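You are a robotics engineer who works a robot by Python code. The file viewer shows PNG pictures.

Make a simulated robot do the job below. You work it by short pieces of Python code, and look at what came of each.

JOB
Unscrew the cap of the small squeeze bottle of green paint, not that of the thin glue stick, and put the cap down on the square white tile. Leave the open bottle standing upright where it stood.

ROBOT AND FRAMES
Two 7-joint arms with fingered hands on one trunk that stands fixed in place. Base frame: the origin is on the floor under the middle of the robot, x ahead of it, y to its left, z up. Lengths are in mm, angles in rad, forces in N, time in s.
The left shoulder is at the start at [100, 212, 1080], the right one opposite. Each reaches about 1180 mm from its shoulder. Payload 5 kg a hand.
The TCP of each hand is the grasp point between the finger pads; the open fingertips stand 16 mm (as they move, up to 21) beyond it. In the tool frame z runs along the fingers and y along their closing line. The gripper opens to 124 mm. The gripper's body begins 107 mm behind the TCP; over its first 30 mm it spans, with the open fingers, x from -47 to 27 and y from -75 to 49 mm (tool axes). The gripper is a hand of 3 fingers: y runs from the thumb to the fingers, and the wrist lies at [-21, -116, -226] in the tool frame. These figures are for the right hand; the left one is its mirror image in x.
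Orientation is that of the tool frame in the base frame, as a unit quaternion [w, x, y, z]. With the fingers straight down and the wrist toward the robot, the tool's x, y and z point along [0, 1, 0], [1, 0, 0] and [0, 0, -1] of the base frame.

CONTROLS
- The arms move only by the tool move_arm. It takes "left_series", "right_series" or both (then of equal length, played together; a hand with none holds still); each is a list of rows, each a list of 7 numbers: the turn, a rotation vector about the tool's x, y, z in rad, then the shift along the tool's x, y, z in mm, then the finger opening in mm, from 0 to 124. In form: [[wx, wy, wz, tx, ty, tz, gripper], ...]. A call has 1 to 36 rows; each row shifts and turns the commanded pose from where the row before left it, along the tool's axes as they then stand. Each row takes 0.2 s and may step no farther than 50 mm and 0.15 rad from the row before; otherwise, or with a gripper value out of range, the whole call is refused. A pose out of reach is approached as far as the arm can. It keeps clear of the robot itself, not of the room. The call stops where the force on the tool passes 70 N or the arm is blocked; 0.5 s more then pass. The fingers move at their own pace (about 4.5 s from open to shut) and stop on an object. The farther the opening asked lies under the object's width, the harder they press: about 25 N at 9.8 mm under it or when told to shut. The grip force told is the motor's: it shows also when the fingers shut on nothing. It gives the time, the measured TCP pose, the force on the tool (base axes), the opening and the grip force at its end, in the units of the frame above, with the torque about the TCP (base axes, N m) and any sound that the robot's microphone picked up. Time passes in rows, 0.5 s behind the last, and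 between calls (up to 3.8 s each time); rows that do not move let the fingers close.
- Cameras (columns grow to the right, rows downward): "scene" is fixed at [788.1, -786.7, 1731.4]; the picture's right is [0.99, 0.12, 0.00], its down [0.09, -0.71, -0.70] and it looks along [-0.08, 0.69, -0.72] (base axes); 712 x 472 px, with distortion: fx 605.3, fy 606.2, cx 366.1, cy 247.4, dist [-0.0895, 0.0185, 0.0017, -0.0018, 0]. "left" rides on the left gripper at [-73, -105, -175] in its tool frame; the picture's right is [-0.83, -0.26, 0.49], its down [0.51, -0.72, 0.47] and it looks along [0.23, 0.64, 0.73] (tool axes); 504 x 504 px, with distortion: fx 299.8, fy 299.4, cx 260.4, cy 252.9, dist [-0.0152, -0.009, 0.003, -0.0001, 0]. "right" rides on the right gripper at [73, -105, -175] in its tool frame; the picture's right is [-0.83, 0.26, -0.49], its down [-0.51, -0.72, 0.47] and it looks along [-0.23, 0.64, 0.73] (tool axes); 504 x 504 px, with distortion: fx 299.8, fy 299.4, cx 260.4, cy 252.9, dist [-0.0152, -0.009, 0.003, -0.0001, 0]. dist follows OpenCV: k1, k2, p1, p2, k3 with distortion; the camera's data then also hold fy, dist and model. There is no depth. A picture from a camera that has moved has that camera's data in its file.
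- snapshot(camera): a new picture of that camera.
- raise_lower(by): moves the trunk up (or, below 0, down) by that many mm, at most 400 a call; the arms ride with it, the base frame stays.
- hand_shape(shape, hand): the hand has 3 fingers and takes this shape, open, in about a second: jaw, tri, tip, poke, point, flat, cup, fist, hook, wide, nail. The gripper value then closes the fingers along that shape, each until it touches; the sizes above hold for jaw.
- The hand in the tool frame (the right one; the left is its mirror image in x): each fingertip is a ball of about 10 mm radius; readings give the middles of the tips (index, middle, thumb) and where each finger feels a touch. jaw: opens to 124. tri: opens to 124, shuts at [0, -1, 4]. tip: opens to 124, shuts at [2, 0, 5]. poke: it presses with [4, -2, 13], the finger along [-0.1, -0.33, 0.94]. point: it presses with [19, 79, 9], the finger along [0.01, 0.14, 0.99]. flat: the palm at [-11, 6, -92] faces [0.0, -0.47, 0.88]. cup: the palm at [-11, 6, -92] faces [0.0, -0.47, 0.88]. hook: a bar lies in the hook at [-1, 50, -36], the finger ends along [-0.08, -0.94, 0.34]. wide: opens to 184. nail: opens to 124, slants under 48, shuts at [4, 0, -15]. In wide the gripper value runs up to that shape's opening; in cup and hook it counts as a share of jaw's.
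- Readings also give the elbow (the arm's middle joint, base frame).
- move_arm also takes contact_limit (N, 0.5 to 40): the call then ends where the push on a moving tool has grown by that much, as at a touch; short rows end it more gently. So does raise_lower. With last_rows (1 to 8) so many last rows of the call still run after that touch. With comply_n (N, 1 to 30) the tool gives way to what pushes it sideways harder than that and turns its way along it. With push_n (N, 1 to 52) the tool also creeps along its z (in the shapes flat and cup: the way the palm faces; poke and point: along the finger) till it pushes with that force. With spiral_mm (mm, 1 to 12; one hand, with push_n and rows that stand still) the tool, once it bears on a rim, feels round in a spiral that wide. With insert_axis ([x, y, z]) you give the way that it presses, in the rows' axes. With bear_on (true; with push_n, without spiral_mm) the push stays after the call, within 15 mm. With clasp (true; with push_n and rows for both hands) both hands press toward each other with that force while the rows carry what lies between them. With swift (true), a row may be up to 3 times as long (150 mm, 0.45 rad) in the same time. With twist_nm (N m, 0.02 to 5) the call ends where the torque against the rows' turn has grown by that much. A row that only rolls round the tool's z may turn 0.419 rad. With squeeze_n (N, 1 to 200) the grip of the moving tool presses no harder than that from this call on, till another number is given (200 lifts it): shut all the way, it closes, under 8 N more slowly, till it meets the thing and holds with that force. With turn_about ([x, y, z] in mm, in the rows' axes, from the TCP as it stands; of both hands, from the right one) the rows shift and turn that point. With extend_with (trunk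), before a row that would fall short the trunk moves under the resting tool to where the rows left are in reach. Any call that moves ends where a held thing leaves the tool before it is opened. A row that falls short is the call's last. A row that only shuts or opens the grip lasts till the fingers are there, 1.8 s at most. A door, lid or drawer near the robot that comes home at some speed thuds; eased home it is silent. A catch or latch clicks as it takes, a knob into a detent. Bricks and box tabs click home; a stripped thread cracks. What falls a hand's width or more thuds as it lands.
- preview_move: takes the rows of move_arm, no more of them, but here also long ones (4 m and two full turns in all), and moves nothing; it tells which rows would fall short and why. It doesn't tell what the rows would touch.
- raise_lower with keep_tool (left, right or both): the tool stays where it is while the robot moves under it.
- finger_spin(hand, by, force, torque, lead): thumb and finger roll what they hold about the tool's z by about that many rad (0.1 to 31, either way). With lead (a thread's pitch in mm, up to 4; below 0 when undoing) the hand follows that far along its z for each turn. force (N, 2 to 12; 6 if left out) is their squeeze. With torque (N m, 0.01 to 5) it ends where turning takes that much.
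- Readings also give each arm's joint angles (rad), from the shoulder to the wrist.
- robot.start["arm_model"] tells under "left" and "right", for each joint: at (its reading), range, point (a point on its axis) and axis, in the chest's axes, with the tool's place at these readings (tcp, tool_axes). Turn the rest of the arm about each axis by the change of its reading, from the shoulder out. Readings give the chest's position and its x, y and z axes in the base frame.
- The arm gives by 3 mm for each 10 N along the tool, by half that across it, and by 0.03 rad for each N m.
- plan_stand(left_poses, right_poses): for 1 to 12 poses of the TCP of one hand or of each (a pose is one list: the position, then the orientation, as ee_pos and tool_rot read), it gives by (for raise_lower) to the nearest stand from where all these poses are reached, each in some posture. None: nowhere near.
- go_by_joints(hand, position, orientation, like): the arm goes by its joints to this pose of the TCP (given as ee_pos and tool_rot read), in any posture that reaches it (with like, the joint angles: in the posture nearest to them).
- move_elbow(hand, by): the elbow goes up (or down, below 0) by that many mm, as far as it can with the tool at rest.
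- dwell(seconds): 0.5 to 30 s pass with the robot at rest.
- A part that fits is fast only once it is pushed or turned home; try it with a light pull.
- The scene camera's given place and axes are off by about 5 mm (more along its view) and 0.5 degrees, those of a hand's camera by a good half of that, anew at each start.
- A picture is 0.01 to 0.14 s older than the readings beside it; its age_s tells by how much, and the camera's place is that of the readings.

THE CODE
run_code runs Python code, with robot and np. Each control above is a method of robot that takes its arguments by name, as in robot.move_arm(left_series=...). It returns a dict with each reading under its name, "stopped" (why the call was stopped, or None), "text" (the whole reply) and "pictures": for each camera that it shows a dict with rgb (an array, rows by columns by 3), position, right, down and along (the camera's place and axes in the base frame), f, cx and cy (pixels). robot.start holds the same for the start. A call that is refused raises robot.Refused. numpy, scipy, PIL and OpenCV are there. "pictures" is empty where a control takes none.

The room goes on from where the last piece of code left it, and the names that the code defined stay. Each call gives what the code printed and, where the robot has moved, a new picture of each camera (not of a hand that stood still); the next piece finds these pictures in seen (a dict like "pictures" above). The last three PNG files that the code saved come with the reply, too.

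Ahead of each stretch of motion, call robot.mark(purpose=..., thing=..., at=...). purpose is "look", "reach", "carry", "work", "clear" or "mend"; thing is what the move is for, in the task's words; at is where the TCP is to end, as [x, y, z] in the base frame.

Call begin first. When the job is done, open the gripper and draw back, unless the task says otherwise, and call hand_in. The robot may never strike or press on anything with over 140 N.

Request:
begin()

```text
The code runs in /workdir/runs/start0.
time: 0.0
left_ee_pos: [652.1, 158.8, 1003.1]
left_tool_rot: [0.0, 0.707, 0.707, 0.0]
left_contact_force: [-0.4, -0.4, -0.1]
left_wrist_torque: [-0.01, 0.03, 0.0]
left_grip_width: 123.7
left_grasp_force: 0.1
left_shape: jaw
left_fingertips: [[-9.2, 70.7, 4.7], [16.7, 70.8, 4.5], [0.6, -72.0, 2.4]]
left_joint angles: [1.773, 0.73, -0.658, 2.253, 0.984, -2.011, 1.026]
left_elbow: [447.8, 511.6, 948.1]
right_ee_pos: [724.4, -315.6, 1019.9]
right_tool_rot: [-0.001, 0.707, 0.707, 0.0]
right_contact_force: [0.6, 0.8, 0.4]
right_wrist_torque: [-0.01, -0.01, 0.0]
right_grip_width: 124.0
right_grasp_force: 0.1
right_shape: jaw
right_fingertips: [[9.3, 71.0, 4.0], [-16.4, 71.8, 5.2], [-0.4, -72.1, 2.8]]
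right_joint angles: [1.796, 1.021, -0.66, 2.026, -2.03, 1.712, -2.409]
right_elbow: [358.8, -608.7, 999.3]
trunk travel left (down, up): [-269.0, 295.0]
chest position: [84.2, 0.3, 1092.3]
chest axes: [[0.8042, -0.0002, -0.5943], [0.0002, 1.0, 0.0], [0.5943, -0.0001, 0.8042]]
at 0 s; pictures: scene, right, left
```

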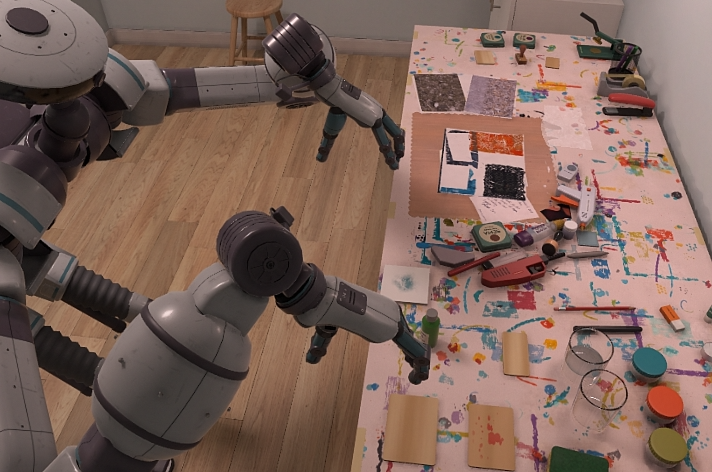

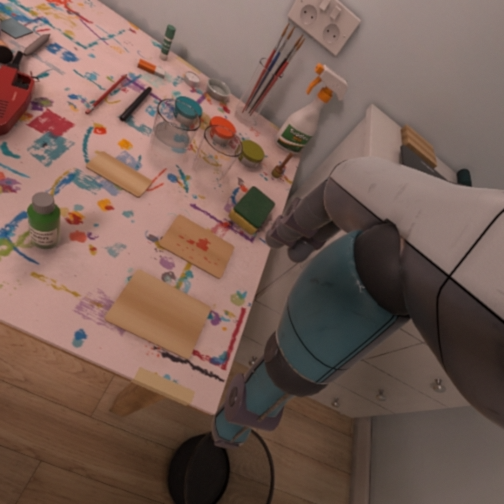

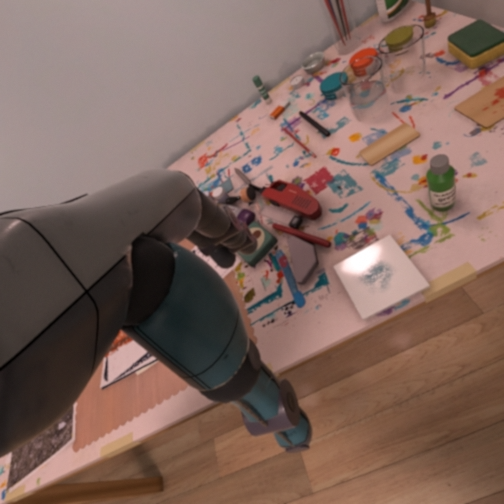

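```python
import cv2, json
from PIL import Image
S=robot.start
print(S.keys())
P=S['pictures']
for k,v in P.items():
    print(k,{a:(b if a!='rgb' else b.shape) for a,b in v.items()})
print(S['arm_model'])
def crop(p,box,s,name):
    im=Image.fromarray(np.asarray(p['rgb']).astype(np.uint8)).crop(box)
    im=im.resize((im.width*s,im.height*s),Image.BICUBIC); im.save(name)
crop(P['scene'],(370,250,470,370),8,'a.png')
crop(P['right'],(5,175,85,265),10,'b.png')
crop(P['left'],(325,140,475,330),5,'c.png')
```

```text
dict_keys(['stopped', 'text', 'time', 'left_ee_pos', 'left_tool_rot', 'left_contact_force', 'left_wrist_torque', 'left_grip_width', 'left_grasp_force', 'left_shape', 'left_fingertips', 'left_joint angles', 'left_elbow', 'right_ee_pos', 'right_tool_rot', 'right_contact_force', 'right_wrist_torque', 'right_grip_width', 'right_grasp_force', 'right_shape', 'right_fingertips', 'right_joint angles', 'right_elbow', 'trunk travel left (down, up)', 'chest position', 'chest axes', 'pictures', 'arm_model'])
scene {'position': array([ 788.1, -786.7, 1731.4]), 'right': array([0.9926, 0.1212, 0.    ]), 'down': array([ 0.0871, -0.7135, -0.6952]), 'along': array([-0.0843,  0.6901, -0.7188]), 'f': 605.3, 'cx': 366.1, 'cy': 247.4, 'fy': 606.2, 'dist': array([-0.0895,  0.0185,  0.0017, -0.0018,  0.    ]), 'model': 'radial', 'age_s': 0.071, 'rgb': (472, 712, 3)}
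right {'position': array([ 620. , -243. , 1194.2]), 'right': array([ 0.261 , -0.8304,  0.4922]), 'down': array([-0.7213, -0.5066, -0.4724]), 'along': array([ 0.6416, -0.2317, -0.7312]), 'f': 299.8, 'cx': 260.4, 'cy': 252.9, 'fy': 299.4, 'dist': array([-0.0152, -0.009 ,  0.003 , -0.0001,  0.    ]), 'model': 'radial', 'age_s': 0.075, 'rgb': (504, 504, 3)}
left {'position': array([ 547.8,   85.5, 1178.3]), 'right': array([-0.2636, -0.8295, -0.4924]), 'down': array([-0.721 ,  0.5086, -0.4708]), 'along': array([ 0.641 ,  0.2309, -0.732 ]), 'f': 299.8, 'cx': 260.4, 'cy': 252.9, 'fy': 299.4, 'dist': array([-0.0152, -0.009 ,  0.003 , -0.0001,  0.    ]), 'model': 'radial', 'age_s': 0.087, 'rgb': (504, 504, 3)}
{'left': {'at': [1.77413, 0.7292, -0.65834, 2.25252, 0.98367, -2.0101, 1.0259], 'range': [[-1.15192, 2.96706], [-0.40143, 2.56563], [-2.56563, 2.56563], [0.03491, 2.51327], [-2.86234, 2.86234], [-2.00713, 2.00713], [-3.00197, 3.00197]], 'point': [[20.0, 127.9, 0.0], [20.0, 211.7, 0.0], [124.8, 307.3, 21.6], [378.0, 514.1, 102.8], [365.0, 412.9, 207.0], [282.7, 180.5, 378.4], [335.4, 180.5, 362.7]], 'axis': [[0.0, -1.0, 0.0], [-0.2019, 0.0, 0.9794], [-0.7304, -0.6662, -0.1506], [0.6397, -0.5899, -0.4928], [0.2743, 0.7741, -0.5706], [-0.2435, -0.5181, -0.8199], [-0.9587, 0.0001, 0.2846]], 'slides': [False, False, False, False, False, False, False], 'tcp': [509.8, 159.1, 265.9], 'tool_axes': [[0.0002, 1.0, 0.0001], [0.8042, -0.0002, 0.5944], [0.5944, 0.0, -0.8042]]}, 'right': {'at': [1.79559, 1.02032, -0.65956, 2.0265, -2.03017, 1.71147, -2.40803], 'range': [[-1.15192, 2.96706], [-0.40143, 2.56563], [-2.56563, 2.56563], [0.03491, 2.51327], [-2.86234, 2.86234], [-2.00713, 2.00713], [-3.00197, 3.00197]], 'point': [[20.0, -128.0, 0.0], [20.0, -211.7, 0.0], [93.2, -334.1, 16.7], [275.9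, -607.9, 87.6], [308.2, -536.7, 210.7], [330.5, -337.6, 434.4], [383.3, -337.6, 418.8]], 'axis': [[0.0, -1.0, 0.0], [0.2229, 0.0, -0.9748], [0.51, -0.8523, 0.1166], [-0.7932, -0.4134, 0.4472], [0.0745, 0.6629, 0.745], [-0.1902, 0.7428, -0.6419], [0.9588, 0.0, -0.2841]], 'slides': [False, False, False, False, False, False, False], 'tcp': [557.7, -316.3, 322.0], 'tool_axes': [[0.0001, 1.0, 0.0001], [0.8039, -0.0001, 0.5948], [0.5948, 0.0, -0.8039]]}}
at 0 s; pictures: a.png, b.png, c.png
```

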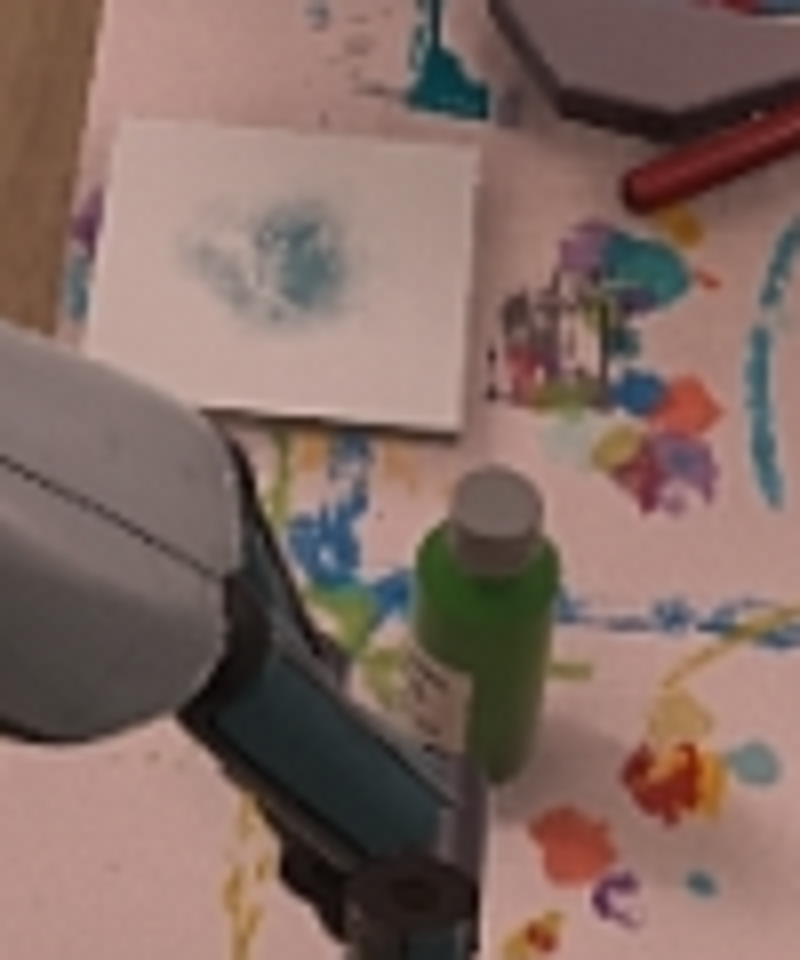

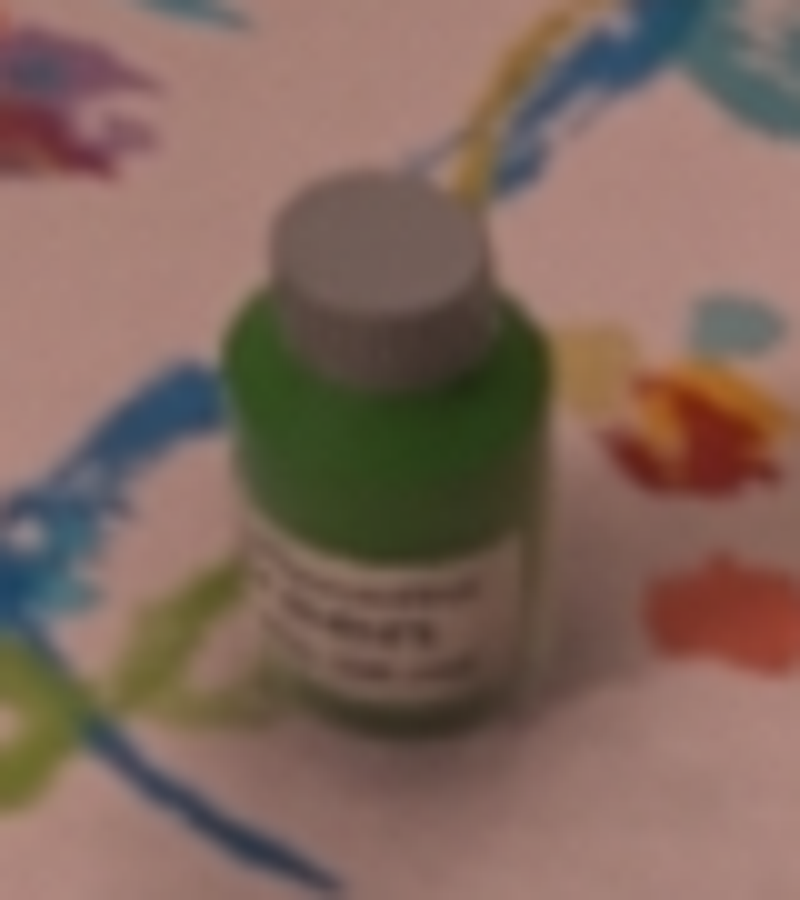

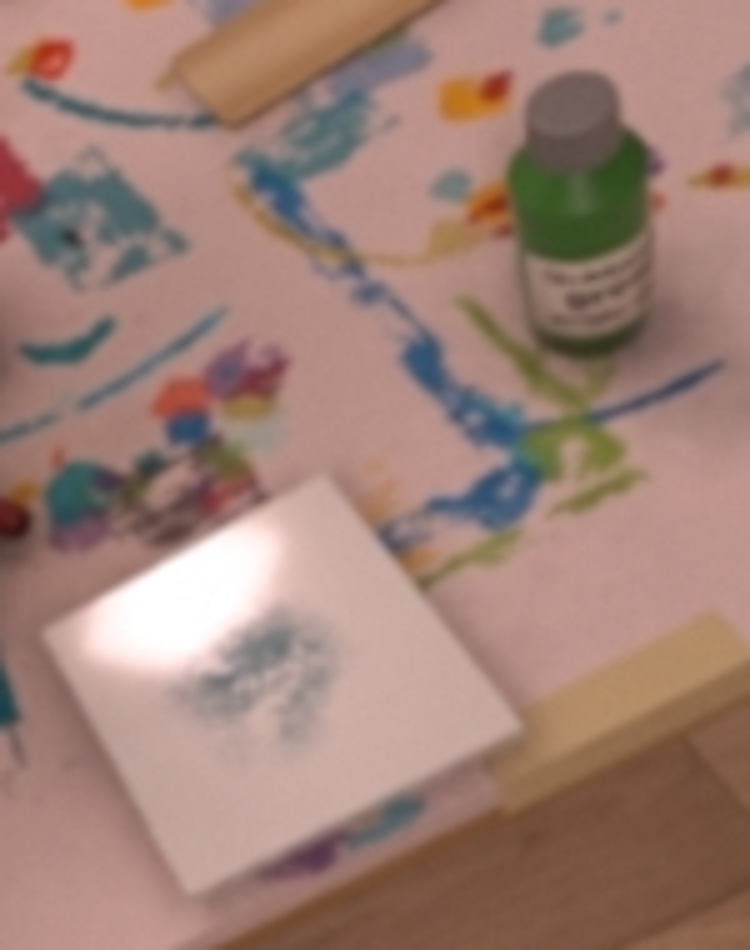

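```python
from scipy.spatial.transform import Rotation as Rot
from scipy.optimize import least_squares
np.set_printoptions(precision=3,suppress=True,linewidth=160)
def Kof(p): return np.array([[p['f'],0,p['cx']],[0,p['fy'],p['cy']],[0,0,1.]])
def Rof(p): return np.stack([p['right'],p['down'],p['along']],1)
def ray(p,uv):
    x=cv2.undistortPoints(np.array([[uv]],float),Kof(p),np.array(p['dist']))[0,0]
    d=Rof(p)@np.array([x[0],x[1],1]); return np.array(p['position']),d/np.linalg.norm(d)
def proj(p,X):
    X=np.atleast_2d(np.array(X,float))
    c=(X-p['position'])@Rof(p)
    return cv2.projectPoints(c,np.zeros(3),np.zeros(3),Kof(p),np.array(p['dist']))[0][:,0]
def tri(obs):
    A=np.zeros((3,3));b=np.zeros(3)
    for p,uv in obs:
        o,d=ray(p,uv);M=np.eye(3)-np.outer(d,d);A+=M;b+=M@o
    X=np.linalg.solve(A,b)
    return X,[np.round(proj(p,X)[0]-uv,1) for p,uv in obs]
def onz(p,uv,z):
    o,d=ray(p,uv);return o+d*(z-o[2])/d[2]
sc=lambda x,y:(P['scene'],(370+x/8-.5,250+y/8-.5))
rr=lambda x,y:(P['right'],(5+x/10-.5,175+y/10-.5))
ll=lambda x,y:(P['left'],(325+x/5-.5,140+y/5-.5))
print('cap',tri([sc(497,503),rr(380,243),ll(572,104)]))
print('cap',tri([rr(380,243),ll(572,104)]))
print('tile',tri([sc(478,146),ll(44,635)]))
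print('tile',tri([sc(459,430),ll(322,476)]))
print('tile',tri([sc(120,120),ll(190,895)]))
print('teal spot',tri([sc(753,764),rr(735,325),ll(451,186)]))
print('red spot',tri([sc(573,845),rr(735,615)]))
print('orange spot',tri([sc(688,404),ll(181,396)]))
crop(P['scene'],(356,230,712,472),4,'a.png')
crop(P['right'],(0,0,330,420),3,'b.png')
crop(P['left'],(200,0,504,340),4,'c.png')
```

```text
cap (array([824.201, -79.036, 838.034]), [array([-0.4, -0.9]), array([1.6, 2.7]), array([-1.9, -0.6])])
cap (array([821.508, -78.323, 841.811]), [array([-0.7,  1.8]), array([-1.3, -1.3])])
tile (array([816.958, 111.689, 748.115]), [array([-0.4,  0.3]), array([-0.6, -0.3])])
tile (array([817.225,  11.857, 748.443]), [array([-0.3,  0.2]), array([-0.4, -0.2])])
tile (array([718.317, 111.56 , 745.92 ]), [array([-0.4,  0.2]), array([-0.7, -0.5])])
teal spot (array([895.535, -79.09 , 744.716]), [array([-0. , -0.9]), array([0.8, 2.1]), array([-1.3, -0.6])])
red spot (array([ 853.535, -106.866,  742.759]), [array([ 0.6, -0.8]), array([0.3, 1.2])])
orange spot (array([876.531,  31.346, 743.545]), [array([-0.4,  0.3]), array([-0.5, -0.3])])
at 0 s; pictures: a.png, b.png, c.png
```

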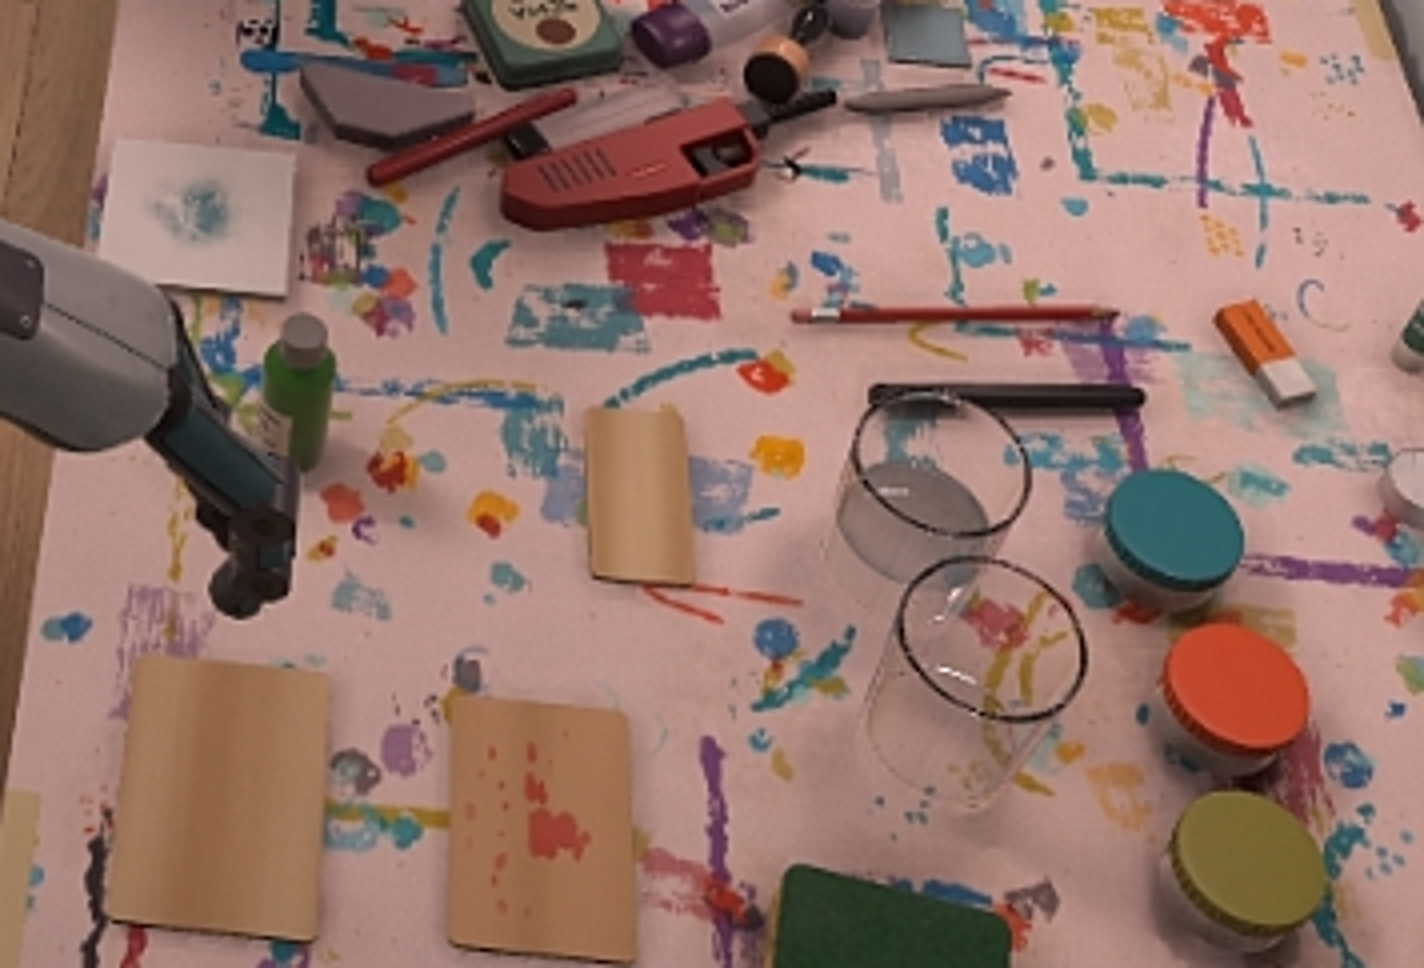

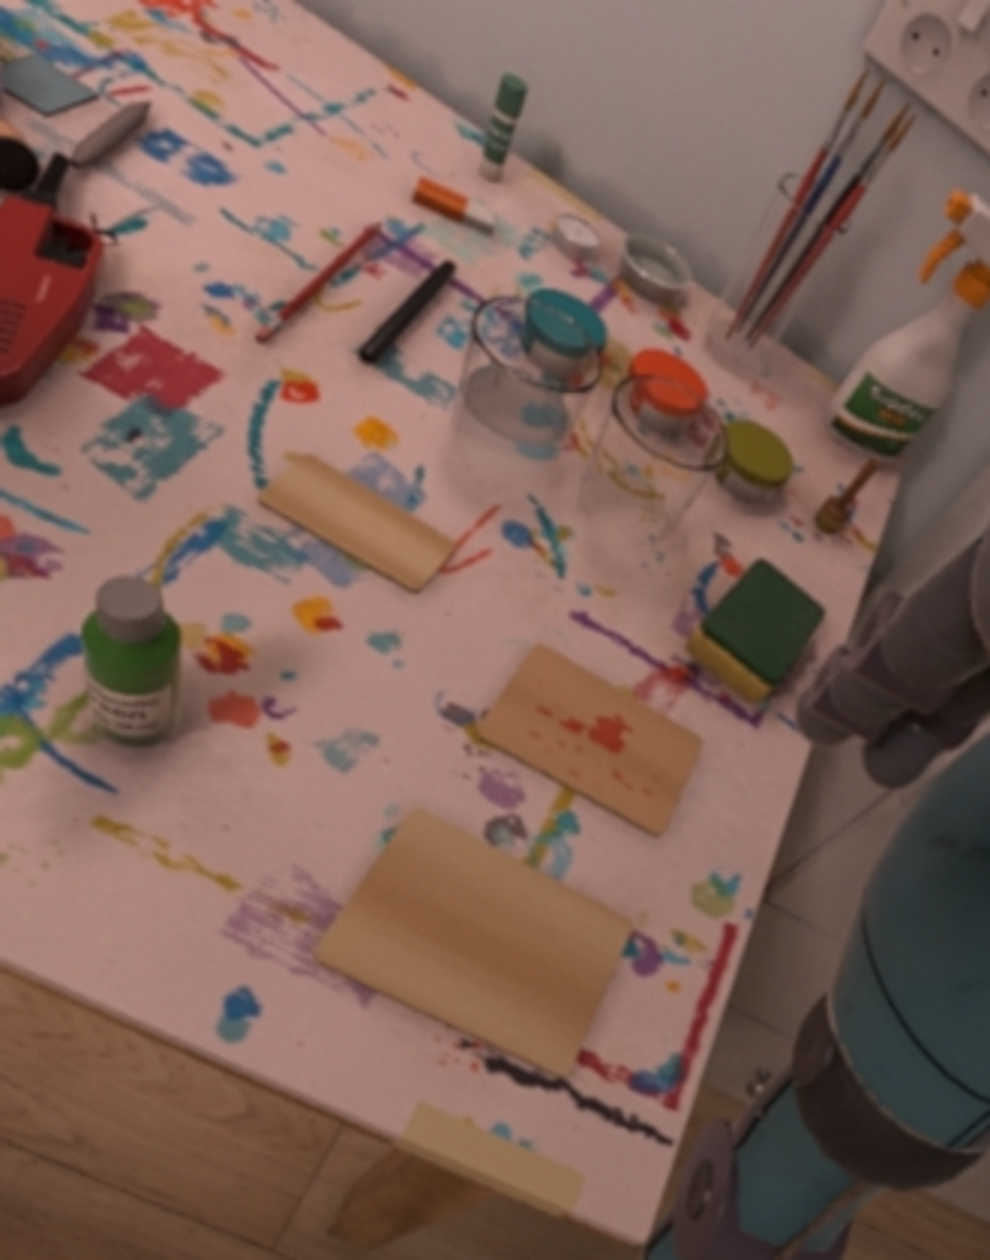

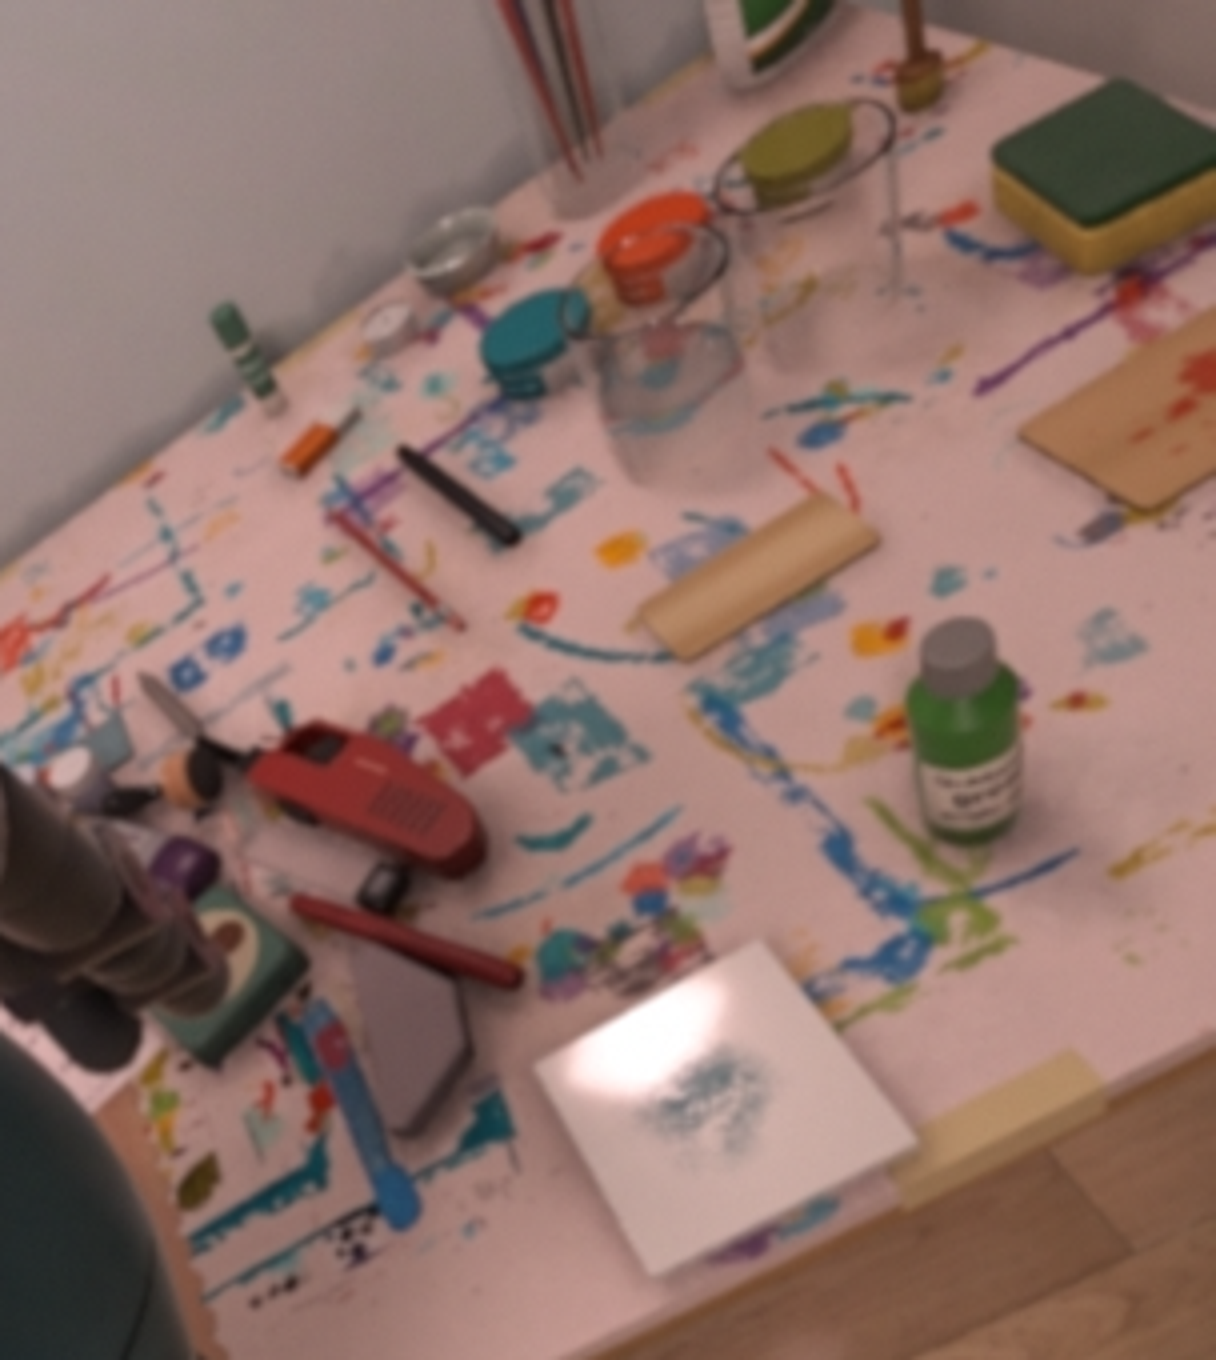

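```python
def q2R(q): return Rot.from_quat([q[1],q[2],q[3],q[0]]).as_matrix()
def R2q(R):
    q=Rot.from_matrix(R).as_quat(); return [q[3],q[0],q[1],q[2]]
def rect(p,z,x0=690,x1=1200,y0=-400,y1=200,s=1.0):
    xs=np.arange(x0,x1,s);ys=np.arange(y0,y1,s)
    G=np.stack(list(np.meshgrid(xs,ys))+[np.full((len(ys),len(xs)),z)],-1).reshape(-1,3)
    c=(G-p['position'])@Rof(p)
    x=c[:,0]/c[:,2];y=c[:,1]/c[:,2];r2=x*x+y*y;k1,k2,p1,p2,_=p['dist']
    f=1+k1*r2+k2*r2*r2
    u=(x*f+2*p1*x*y+p2*(r2+2*x*x))*p['f']+p['cx'];v=(y*f+p1*(r2+2*y*y)+2*p2*x*y)*p['fy']+p['cy']
    bad=(c[:,2]<10)|(r2>2);u[bad]=-10
    m=np.stack([u,v],-1).reshape(len(ys),len(xs),2).astype(np.float32)
    return cv2.remap(np.asarray(p['rgb']).astype(np.uint8),m[...,0],m[...,1],cv2.INTER_CUBIC)
ims=[rect(P[k],742) for k in ('scene','right','left')]
Image.fromarray(np.concatenate(ims,1)[::-1]).save('a.png')
def sideR(head,tilt):
    h=np.radians(head);t=np.radians(tilt)
    z=np.array([np.cos(h)*np.cos(t),np.sin(h)*np.cos(t),-np.sin(t)]);y=np.array([np.sin(h),-np.cos(h),0])
    return np.stack([np.cross(y,z),y,z],1)
def downR(yaw):
    a=np.radians(yaw);y=np.array([np.cos(a),np.sin(a),0]);z=np.array([0,0,-1.])
    return np.stack([np.cross(y,z),y,z],1)
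def rows_from(p0,R0,poses):
    rows=[]
    for p,R,g in poses:
        rows.append(list(Rot.from_matrix(R0.T@R).as_rotvec())+list(R0.T@(np.array(p)-p0))+[float(g)])
        p0=np.array(p,float);R0=R
    return [[float(a) for a in r] for r in rows]
def slerp(R0,R1,s): return R0@Rot.from_rotvec(s*Rot.from_matrix(R0.T@R1).as_rotvec()).as_matrix()
def ease(s): return s*s*(3-2*s)
def line(p0,R0,p1,R1,g0,g1,n,e=ease):
    return [(np.array(p0)+(np.array(p1)-p0)*e(i/n),slerp(R0,R1,e(i/n)),g0+(g1-g0)*i/n) for i in range(1,n+1)]
def pose(r,h): return np.array(r[h+'_ee_pos'],float),q2R(r[h+'_tool_rot'])
B=np.array([823,-79,742.])
pr,Rr=pose(S,'right');pl,Rl=pose(S,'left')
for head in (60,75,90):
    R=sideR(head,20);pg=B+[0,0,40]
    ps=line(pr,Rr,pg-80*R[:,2],R,124,80,20)+line(pg-80*R[:,2],R,pg,R,80,80,5)
    print(head,robot.preview_move(right_series=rows_from(pr,Rr,ps))['text'])
for yaw in (0,-30,-45,-60):
    R=downR(yaw);pg=B+[0,0,95]
    ps=line(pl,Rl,pg-60*R[:,2],R,124,80,16)+line(pg-60*R[:,2],R,pg,R,80,80,4)+line(pg,R,[768,62,800],R,80,80,8)+line(np.array([768,62,800]),R,[768,62,760],R,80,80,3)
    print(yaw,robot.preview_move(left_series=rows_from(pl,Rl,ps))['text'])
```

```text
60 every row is in reach
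right fingertips at the last pose, as now bent (base frame): [[888.0, -110.0, 788.0], [885.0, -117.0, 765.0], [762.0, -43.0, 780.0]]
75 every row is in reach
right fingertips at the last pose, as now bent (base frame): [[893.0, -92.0, 789.0], [893.0, -100.0, 765.0], [754.0, -60.0, 781.0]]
90 every row is in reach
right fingertips at the last pose, as now bent (base frame): [[894.0, -73.0, 789.0], [895.0, -81.0, 765.0], [751.0, -78.0, 781.0]]
0 every row is in reach
left fingertips at the last pose, as now bent (base frame): [[839.0, 53.0, 755.0], [839.0, 78.0, 754.0], [696.0, 63.0, 757.0]]
-30 every row is in reach
left fingertips at the last pose, as now bent (base frame): [[825.0, 19.0, 755.0], [838.0, 41.0, 754.0], [706.0, 98.0, 757.0]]
-45 every row is in reach
left fingertips at the last pose, as now bent (base frame): [[812.0, 6.0, 755.0], [829.0, 23.0, 754.0], [717.0, 113.0, 757.0]]
-60 every row is in reach
left fingertips at the last pose, as now bent (base frame): [[796.0, -4.0, 755.0], [817.0, 9.0, 754.0], [732.0, 125.0, 757.0]]
at 0 s; pictures: scene, a.png
```

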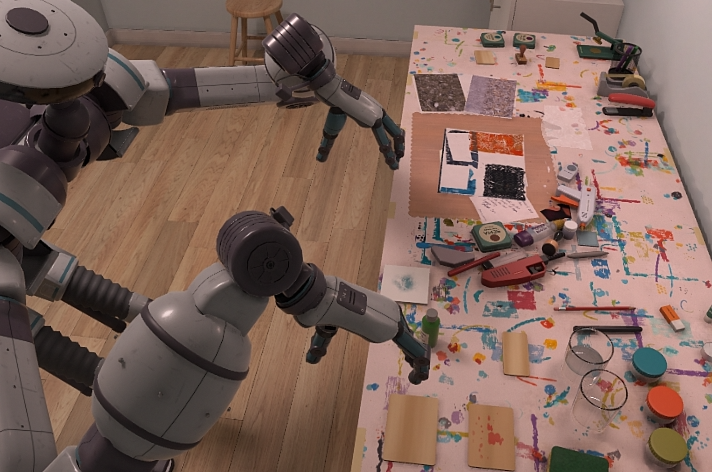

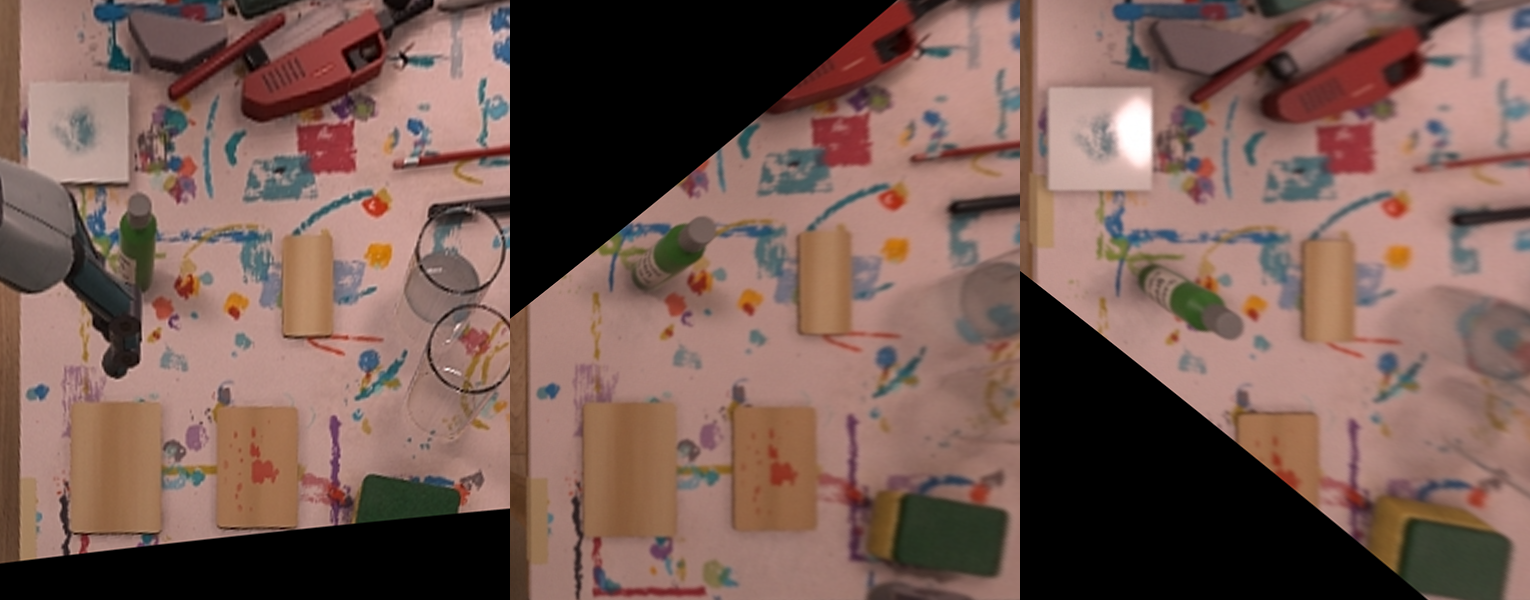

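```python
marks=[(690+a,199-b) for a,b in [(180,185),(152,150),(175,122),(232,148),(280,180),(327,150),(345,203),(376,205),(378,255),(236,305),(186,285),(168,312),(178,358),(250,245),(200,236),(105,235),(95,205),(38,390),(85,380),(368,365),(345,352),(222,390),(178,455),(203,438),(335,430),(338,497),(250,355),(400,130),(383,180),(86,320),(190,475),(150,345),(210,165),(415,105)]]
def patch(p,xy,z,h):
    return rect(p,z,xy[0]-h,xy[0]+h+.25,xy[1]-h,xy[1]+h+.25,0.5)
def feat(im):
    f=np.log(im.astype(np.float32)+8);f=cv2.GaussianBlur(f,(0,0),2.0);return f
def match(pref,p,xy,z,h=17,s=12):
    a=patch(pref,xy,z,h);b=patch(p,xy,z,h+s)
    if (a.sum(2)==0).any() or (b.sum(2)==0).mean()>0.05: return None
    r=cv2.matchTemplate(feat(b),feat(a),cv2.TM_CCOEFF_NORMED)
    _,m,_,(i,j)=cv2.minMaxLoc(r)
    if m<0.88 or i in(0,r.shape[1]-1) or j in (0,r.shape[0]-1): return None
    di=.5*(r[j,i-1]-r[j,i+1])/(r[j,i-1]-2*m+r[j,i+1]);dj=.5*(r[j-1,i]-r[j+1,i])/(r[j-1,i]-2*m+r[j+1,i])
    return proj(p,[xy[0]-s+(i+di)/2,xy[1]-s+(j+dj)/2,z])[0]
CN=['scene','right','left']
corr={k:np.zeros(6) for k in CN}
def fix(p,k,c=None):
    c=corr[k] if c is None else c
    R=Rof(p);u,_,vt=np.linalg.svd(R);R=u@vt
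    q=dict(p);q['position']=np.array(p['position'])+R@c[:3];R=R@Rot.from_rotvec(c[3:]).as_matrix()
    q['right'],q['down'],q['along']=R.T;return q
ZT=742.
views=[('right',P['right']),('left',P['left'])]
ref=P['scene']
extra=[[('scene',)+sc(497,503),('right',)+rr(380,243),('left',)+ll(572,104)]]
def bundle():
    global ZT
    rf=fix(ref,'scene');obs=[]
    for k,p in views:
        pf=fix(p,k);o=[]
        for m in marks:
            uv=match(rf,pf,m,ZT)
            if uv is not None:o.append((proj(rf,[*m,ZT])[0],uv))
        obs.append(o);print(k,len(o))
    def res(x):
        c={k:x[6*i:6*i+6] for i,k in enumerate(CN)};z=x[18];out=[]
        rf=fix(ref,'scene',c['scene'])
        for (k,p),o in zip(views,obs):
            if not o: continue
            X=[onz(rf,a,z) for a,b in o]
            out+=list(((proj(fix(p,k,c[k]),X)-np.array([b for a,b in o]))/0.4).ravel())
        for j,e in enumerate(extra):
            for k,p,uv in e: out+=list((proj(fix(p,k,c[k]),x[19+3*j:22+3*j])[0]-uv)/0.4)
        out+=list(c['scene']/[4,4,7,.007,.007,.007])
        for k in CN[1:]: out+=list(c[k]/[2.2,2.2,3.5,.004,.004,.004])
        return np.array(out)
    x0=np.concatenate([corr[k] for k in CN]+[[ZT]]+[tri([(p,uv) for k,p,uv in e])[0] for e in extra])
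    s=least_squares(res,x0,loss='soft_l1',f_scale=2,x_scale='jac')
    for i,k in enumerate(CN):corr[k]=s.x[6*i:6*i+6]
    ZT=s.x[18];sd=np.sqrt(np.diag(np.linalg.inv(s.jac.T@s.jac)))
    print(corr,'ZT',ZT,'pts',s.x[19:],'sd',sd[18:],'rms',np.sqrt(np.mean(s.fun**2)))
    return s.x[19:]
bundle();C=bundle()
def overlay(p,k,C,circ,name,h=40,s=10):
    p=fix(p,k);c=proj(p,[C[0],C[1],np.mean([z for r,z in circ])])[0]
    box=(int(c[0]-h),int(c[1]-h),int(c[0]+h),int(c[1]+h))
    im=np.array(Image.fromarray(np.asarray(p['rgb']).astype(np.uint8)).crop(box).resize((2*h*s,2*h*s),Image.BICUBIC))
    im=np.clip(im*1.35,0,255).astype(np.uint8)
    a=np.linspace(0,2*np.pi,60)
    for r,z in circ:
        uv=(proj(p,np.stack([C[0]+r*np.cos(a),C[1]+r*np.sin(a),z+0*a],1))-box[:2]+.5)*s
        cv2.polylines(im,[uv.astype(np.int32)],True,(255,255,0),1)
    if name: Image.fromarray(im).save(name)
    return im
circ=[(10.8,C[2]),(10.8,C[2]-14),(17,C[2]-24),(17,ZT)]
Image.fromarray(np.concatenate([overlay(P[k],k,C,circ,None,35,8) for k in CN],1)).save('a.png')
```

```text
right 24
left 23
{'scene': array([ 0.276, -0.963, -1.232,  0.003, -0.003, -0.   ]), 'right': array([-0.868,  1.202,  1.537, -0.003, -0.001,  0.003]), 'left': array([-0.619, -1.051, -1.153,  0.001, -0.002, -0.003])} ZT 749.4331394065413 pts [821.774 -78.966 842.364] sd [3.975 2.694 1.814 3.358] rms 0.3387403578885202
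right 23
left 24
{'scene': array([ 0.189, -1.005, -0.606,  0.003, -0.003, -0.   ]), 'right': array([-0.686,  1.37 ,  1.577, -0.003, -0.002,  0.002]), 'left': array([-0.809, -1.037, -0.965,  0.001, -0.001, -0.003])} ZT 749.8684732121161 pts [821.638 -79.085 842.484] sd [3.969 2.686 1.815 3.354] rms 0.3972444765106888
at 0 s; pictures: a.png
```

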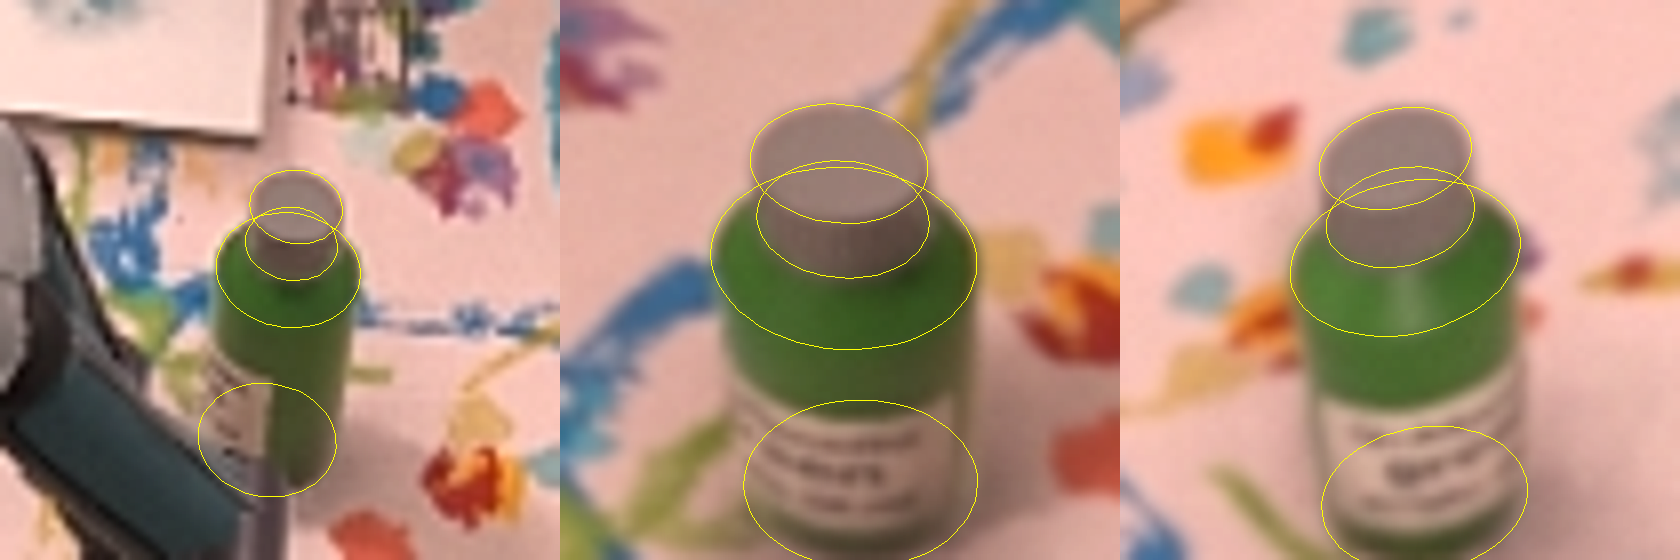

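```python
robot.mark(purpose='reach',thing='cap of the squeeze bottle of green paint',at=[821.6,-79.1,840])
r=robot.hand_shape(shape='tip',hand='left');print(r['text'])
```

```text
time: 0.9
left_ee_pos: [652.0, 159.0, 1003.1]
left_tool_rot: [0.0, 0.707, 0.707, 0.0]
left_contact_force: [-0.4, 0.4, -1.1]
left_wrist_torque: [0.0, -0.01, -0.01]
left_grip_width: 119.3
left_grasp_force: 0.0
left_shape: tip
left_fingertips: [[-1.0, 66.4, 3.3], [12.7, -4.1, -49.6], [0.6, -72.0, 2.4]]
left_joint angles: [1.775, 0.73, -0.658, 2.253, 0.984, -2.011, 1.026]
left_elbow: [447.8, 511.6, 948.1]
right_ee_pos: [724.5, -315.4, 1020.0]
right_tool_rot: [-0.001, 0.707, 0.707, 0.0]
right_contact_force: [0.5, 0.2, 0.2]
right_wrist_torque: [0.0, -0.02, 0.02]
right_grip_width: 124.0
right_grasp_force: 0.1
right_shape: jaw
right_fingertips: [[9.3, 71.0, 4.0], [-16.4, 71.8, 5.2], [-0.4, -72.1, 2.8]]
right_joint angles: [1.796, 1.021, -0.66, 2.026, -2.03, 1.712, -2.409]
right_elbow: [358.8, -608.7, 999.3]
trunk travel left (down, up): [-269.0, 295.0]
chest position: [84.2, 0.3, 1092.3]
chest axes: [[0.8042, 0.0, -0.5943], [0.0, 1.0, 0.0], [0.5943, 0.0, 0.8042]]
at 1 s; pictures: scene, left
```

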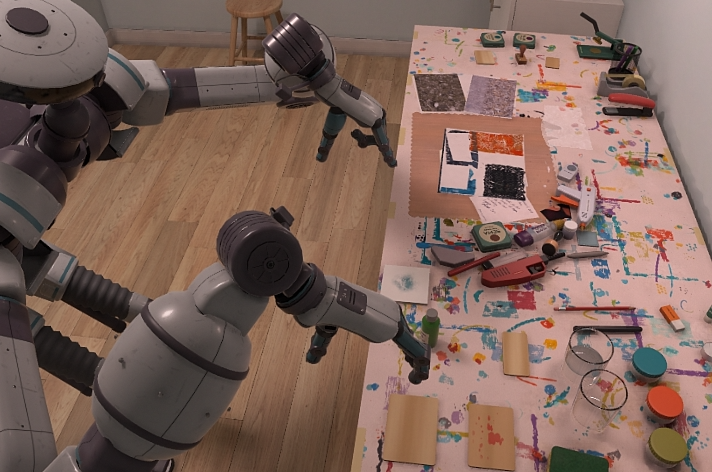

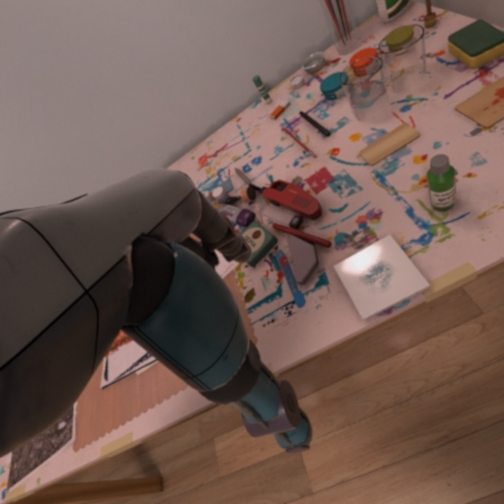

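```python
pr,Rr=pose(r,'right');pl,Rl=pose(r,'left')
RG=sideR(75,20);LG=downR(-30)
pgr=np.array([C[0],C[1],ZT+38]);pgl=np.array([C[0],C[1],C[2]-2])
cmd={'right':(pr,Rr),'left':(pl,Rl)}
def go(left=None,right=None,preview=False,**kw):
    a={}
    if left: a['left_series']=rows_from(*cmd['left'],left)
    if right: a['right_series']=rows_from(*cmd['right'],right)
    if preview: return robot.preview_move(**a)
    r=robot.move_arm(**a,**kw)
    for h,s in(('left',left),('right',right)):
        if s: cmd[h]=(np.array(s[-1][0],float),s[-1][1]) if not r['stopped'] else pose(r,h)
    print(r['text']);return r
L=line(pl,Rl,pgl+[0,0,55],LG,119,50,18);Rs=line(pr,Rr,pgr-55*RG[:,2],RG,124,68,18)
t=go(L,Rs,preview=True)['text'];print(t)
if 'every row is in reach' in t:
    robot.mark(purpose='reach',thing='squeeze bottle of green paint',at=[float(a) for a in pgr])
    r=go(L,Rs)
```

```text
every row is in reach
left fingertips at the last pose, as now bent (base frame): [[879.0, -113.0, 891.0], [825.0, -66.0, 946.0], [759.0, -43.0, 893.0]]
right fingertips at the last pose, as now bent (base frame): [[879.0, -142.0, 813.0], [878.0, -150.0, 789.0], [739.0, -110.0, 805.0]]
time: 5.1
left_ee_pos: [821.8, -78.7, 896.1]
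left_tool_rot: [-0.002, 0.865, 0.502, -0.001]
left_contact_force: [-0.4, 0.4, 0.4]
left_wrist_torque: [-0.02, -0.01, -0.04]
left_grip_width: 52.2
left_grasp_force: 0.1
left_shape: tip
left_fingertips: [[-0.7, 34.7, 4.4], [13.1, -3.9, -57.8], [-0.2, -36.0, 2.9]]
left_joint angles: [1.913, 0.389, -1.086, 1.679, 0.944, -1.431, 0.604]
left_elbow: [540.5, 363.3, 964.6]
right_ee_pos: [808.9, -130.2, 804.7]
right_tool_rot: [-0.348, 0.65, 0.499, 0.455]
right_contact_force: [0.4, 0.1, -0.4]
right_wrist_torque: [-0.05, 0.0, 0.0]
right_grip_width: 67.6
right_grasp_force: 0.2
right_shape: jaw
right_fingertips: [[9.2, 43.5, 5.7], [-14.7, 44.7, 5.3], [-0.5, -44.8, 4.9]]
right_joint angles: [1.021, 0.74, -0.442, 1.911, -2.185, 0.579, -1.883]
right_elbow: [267.9, -521.8, 755.0]
left joints allow a turn about the tool's z of: [3.142, -2.793]
right joints allow a turn about the tool's z of: [5.585, -0.349]
trunk travel left (down, up): [-269.0, 295.0]
chest position: [84.0, 0.3, 1090.9]
chest axes: [[0.8039, 0.0, -0.5947], [0.0, 1.0, 0.0], [0.5947, 0.0, 0.8039]]
at 5 s; pictures: scene, right, left
```

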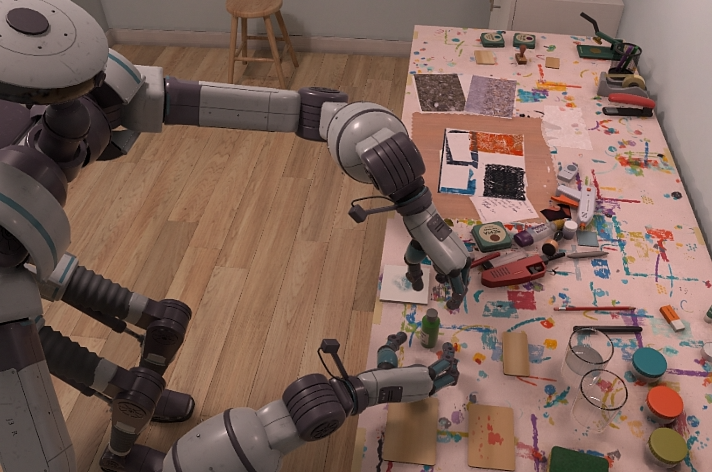

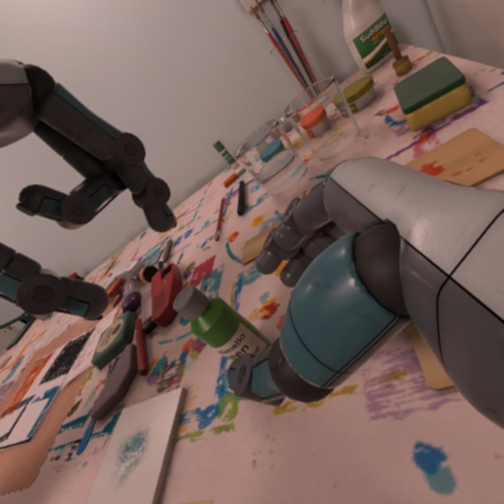

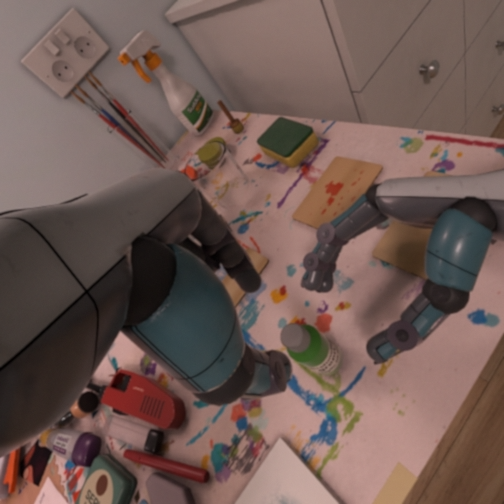

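```python
P1=dict(seen)
Image.fromarray(np.concatenate([overlay(P1[k],k,C,circ,None,60,7) for k in CN[1:]],1)).save('a.png')
crop(P1['right'],(165,275,245,355),10,'b.png')
crop(P1['left'],(270,310,350,390),10,'c.png')
```

```text
at 5 s; pictures: a.png, b.png, c.png
```

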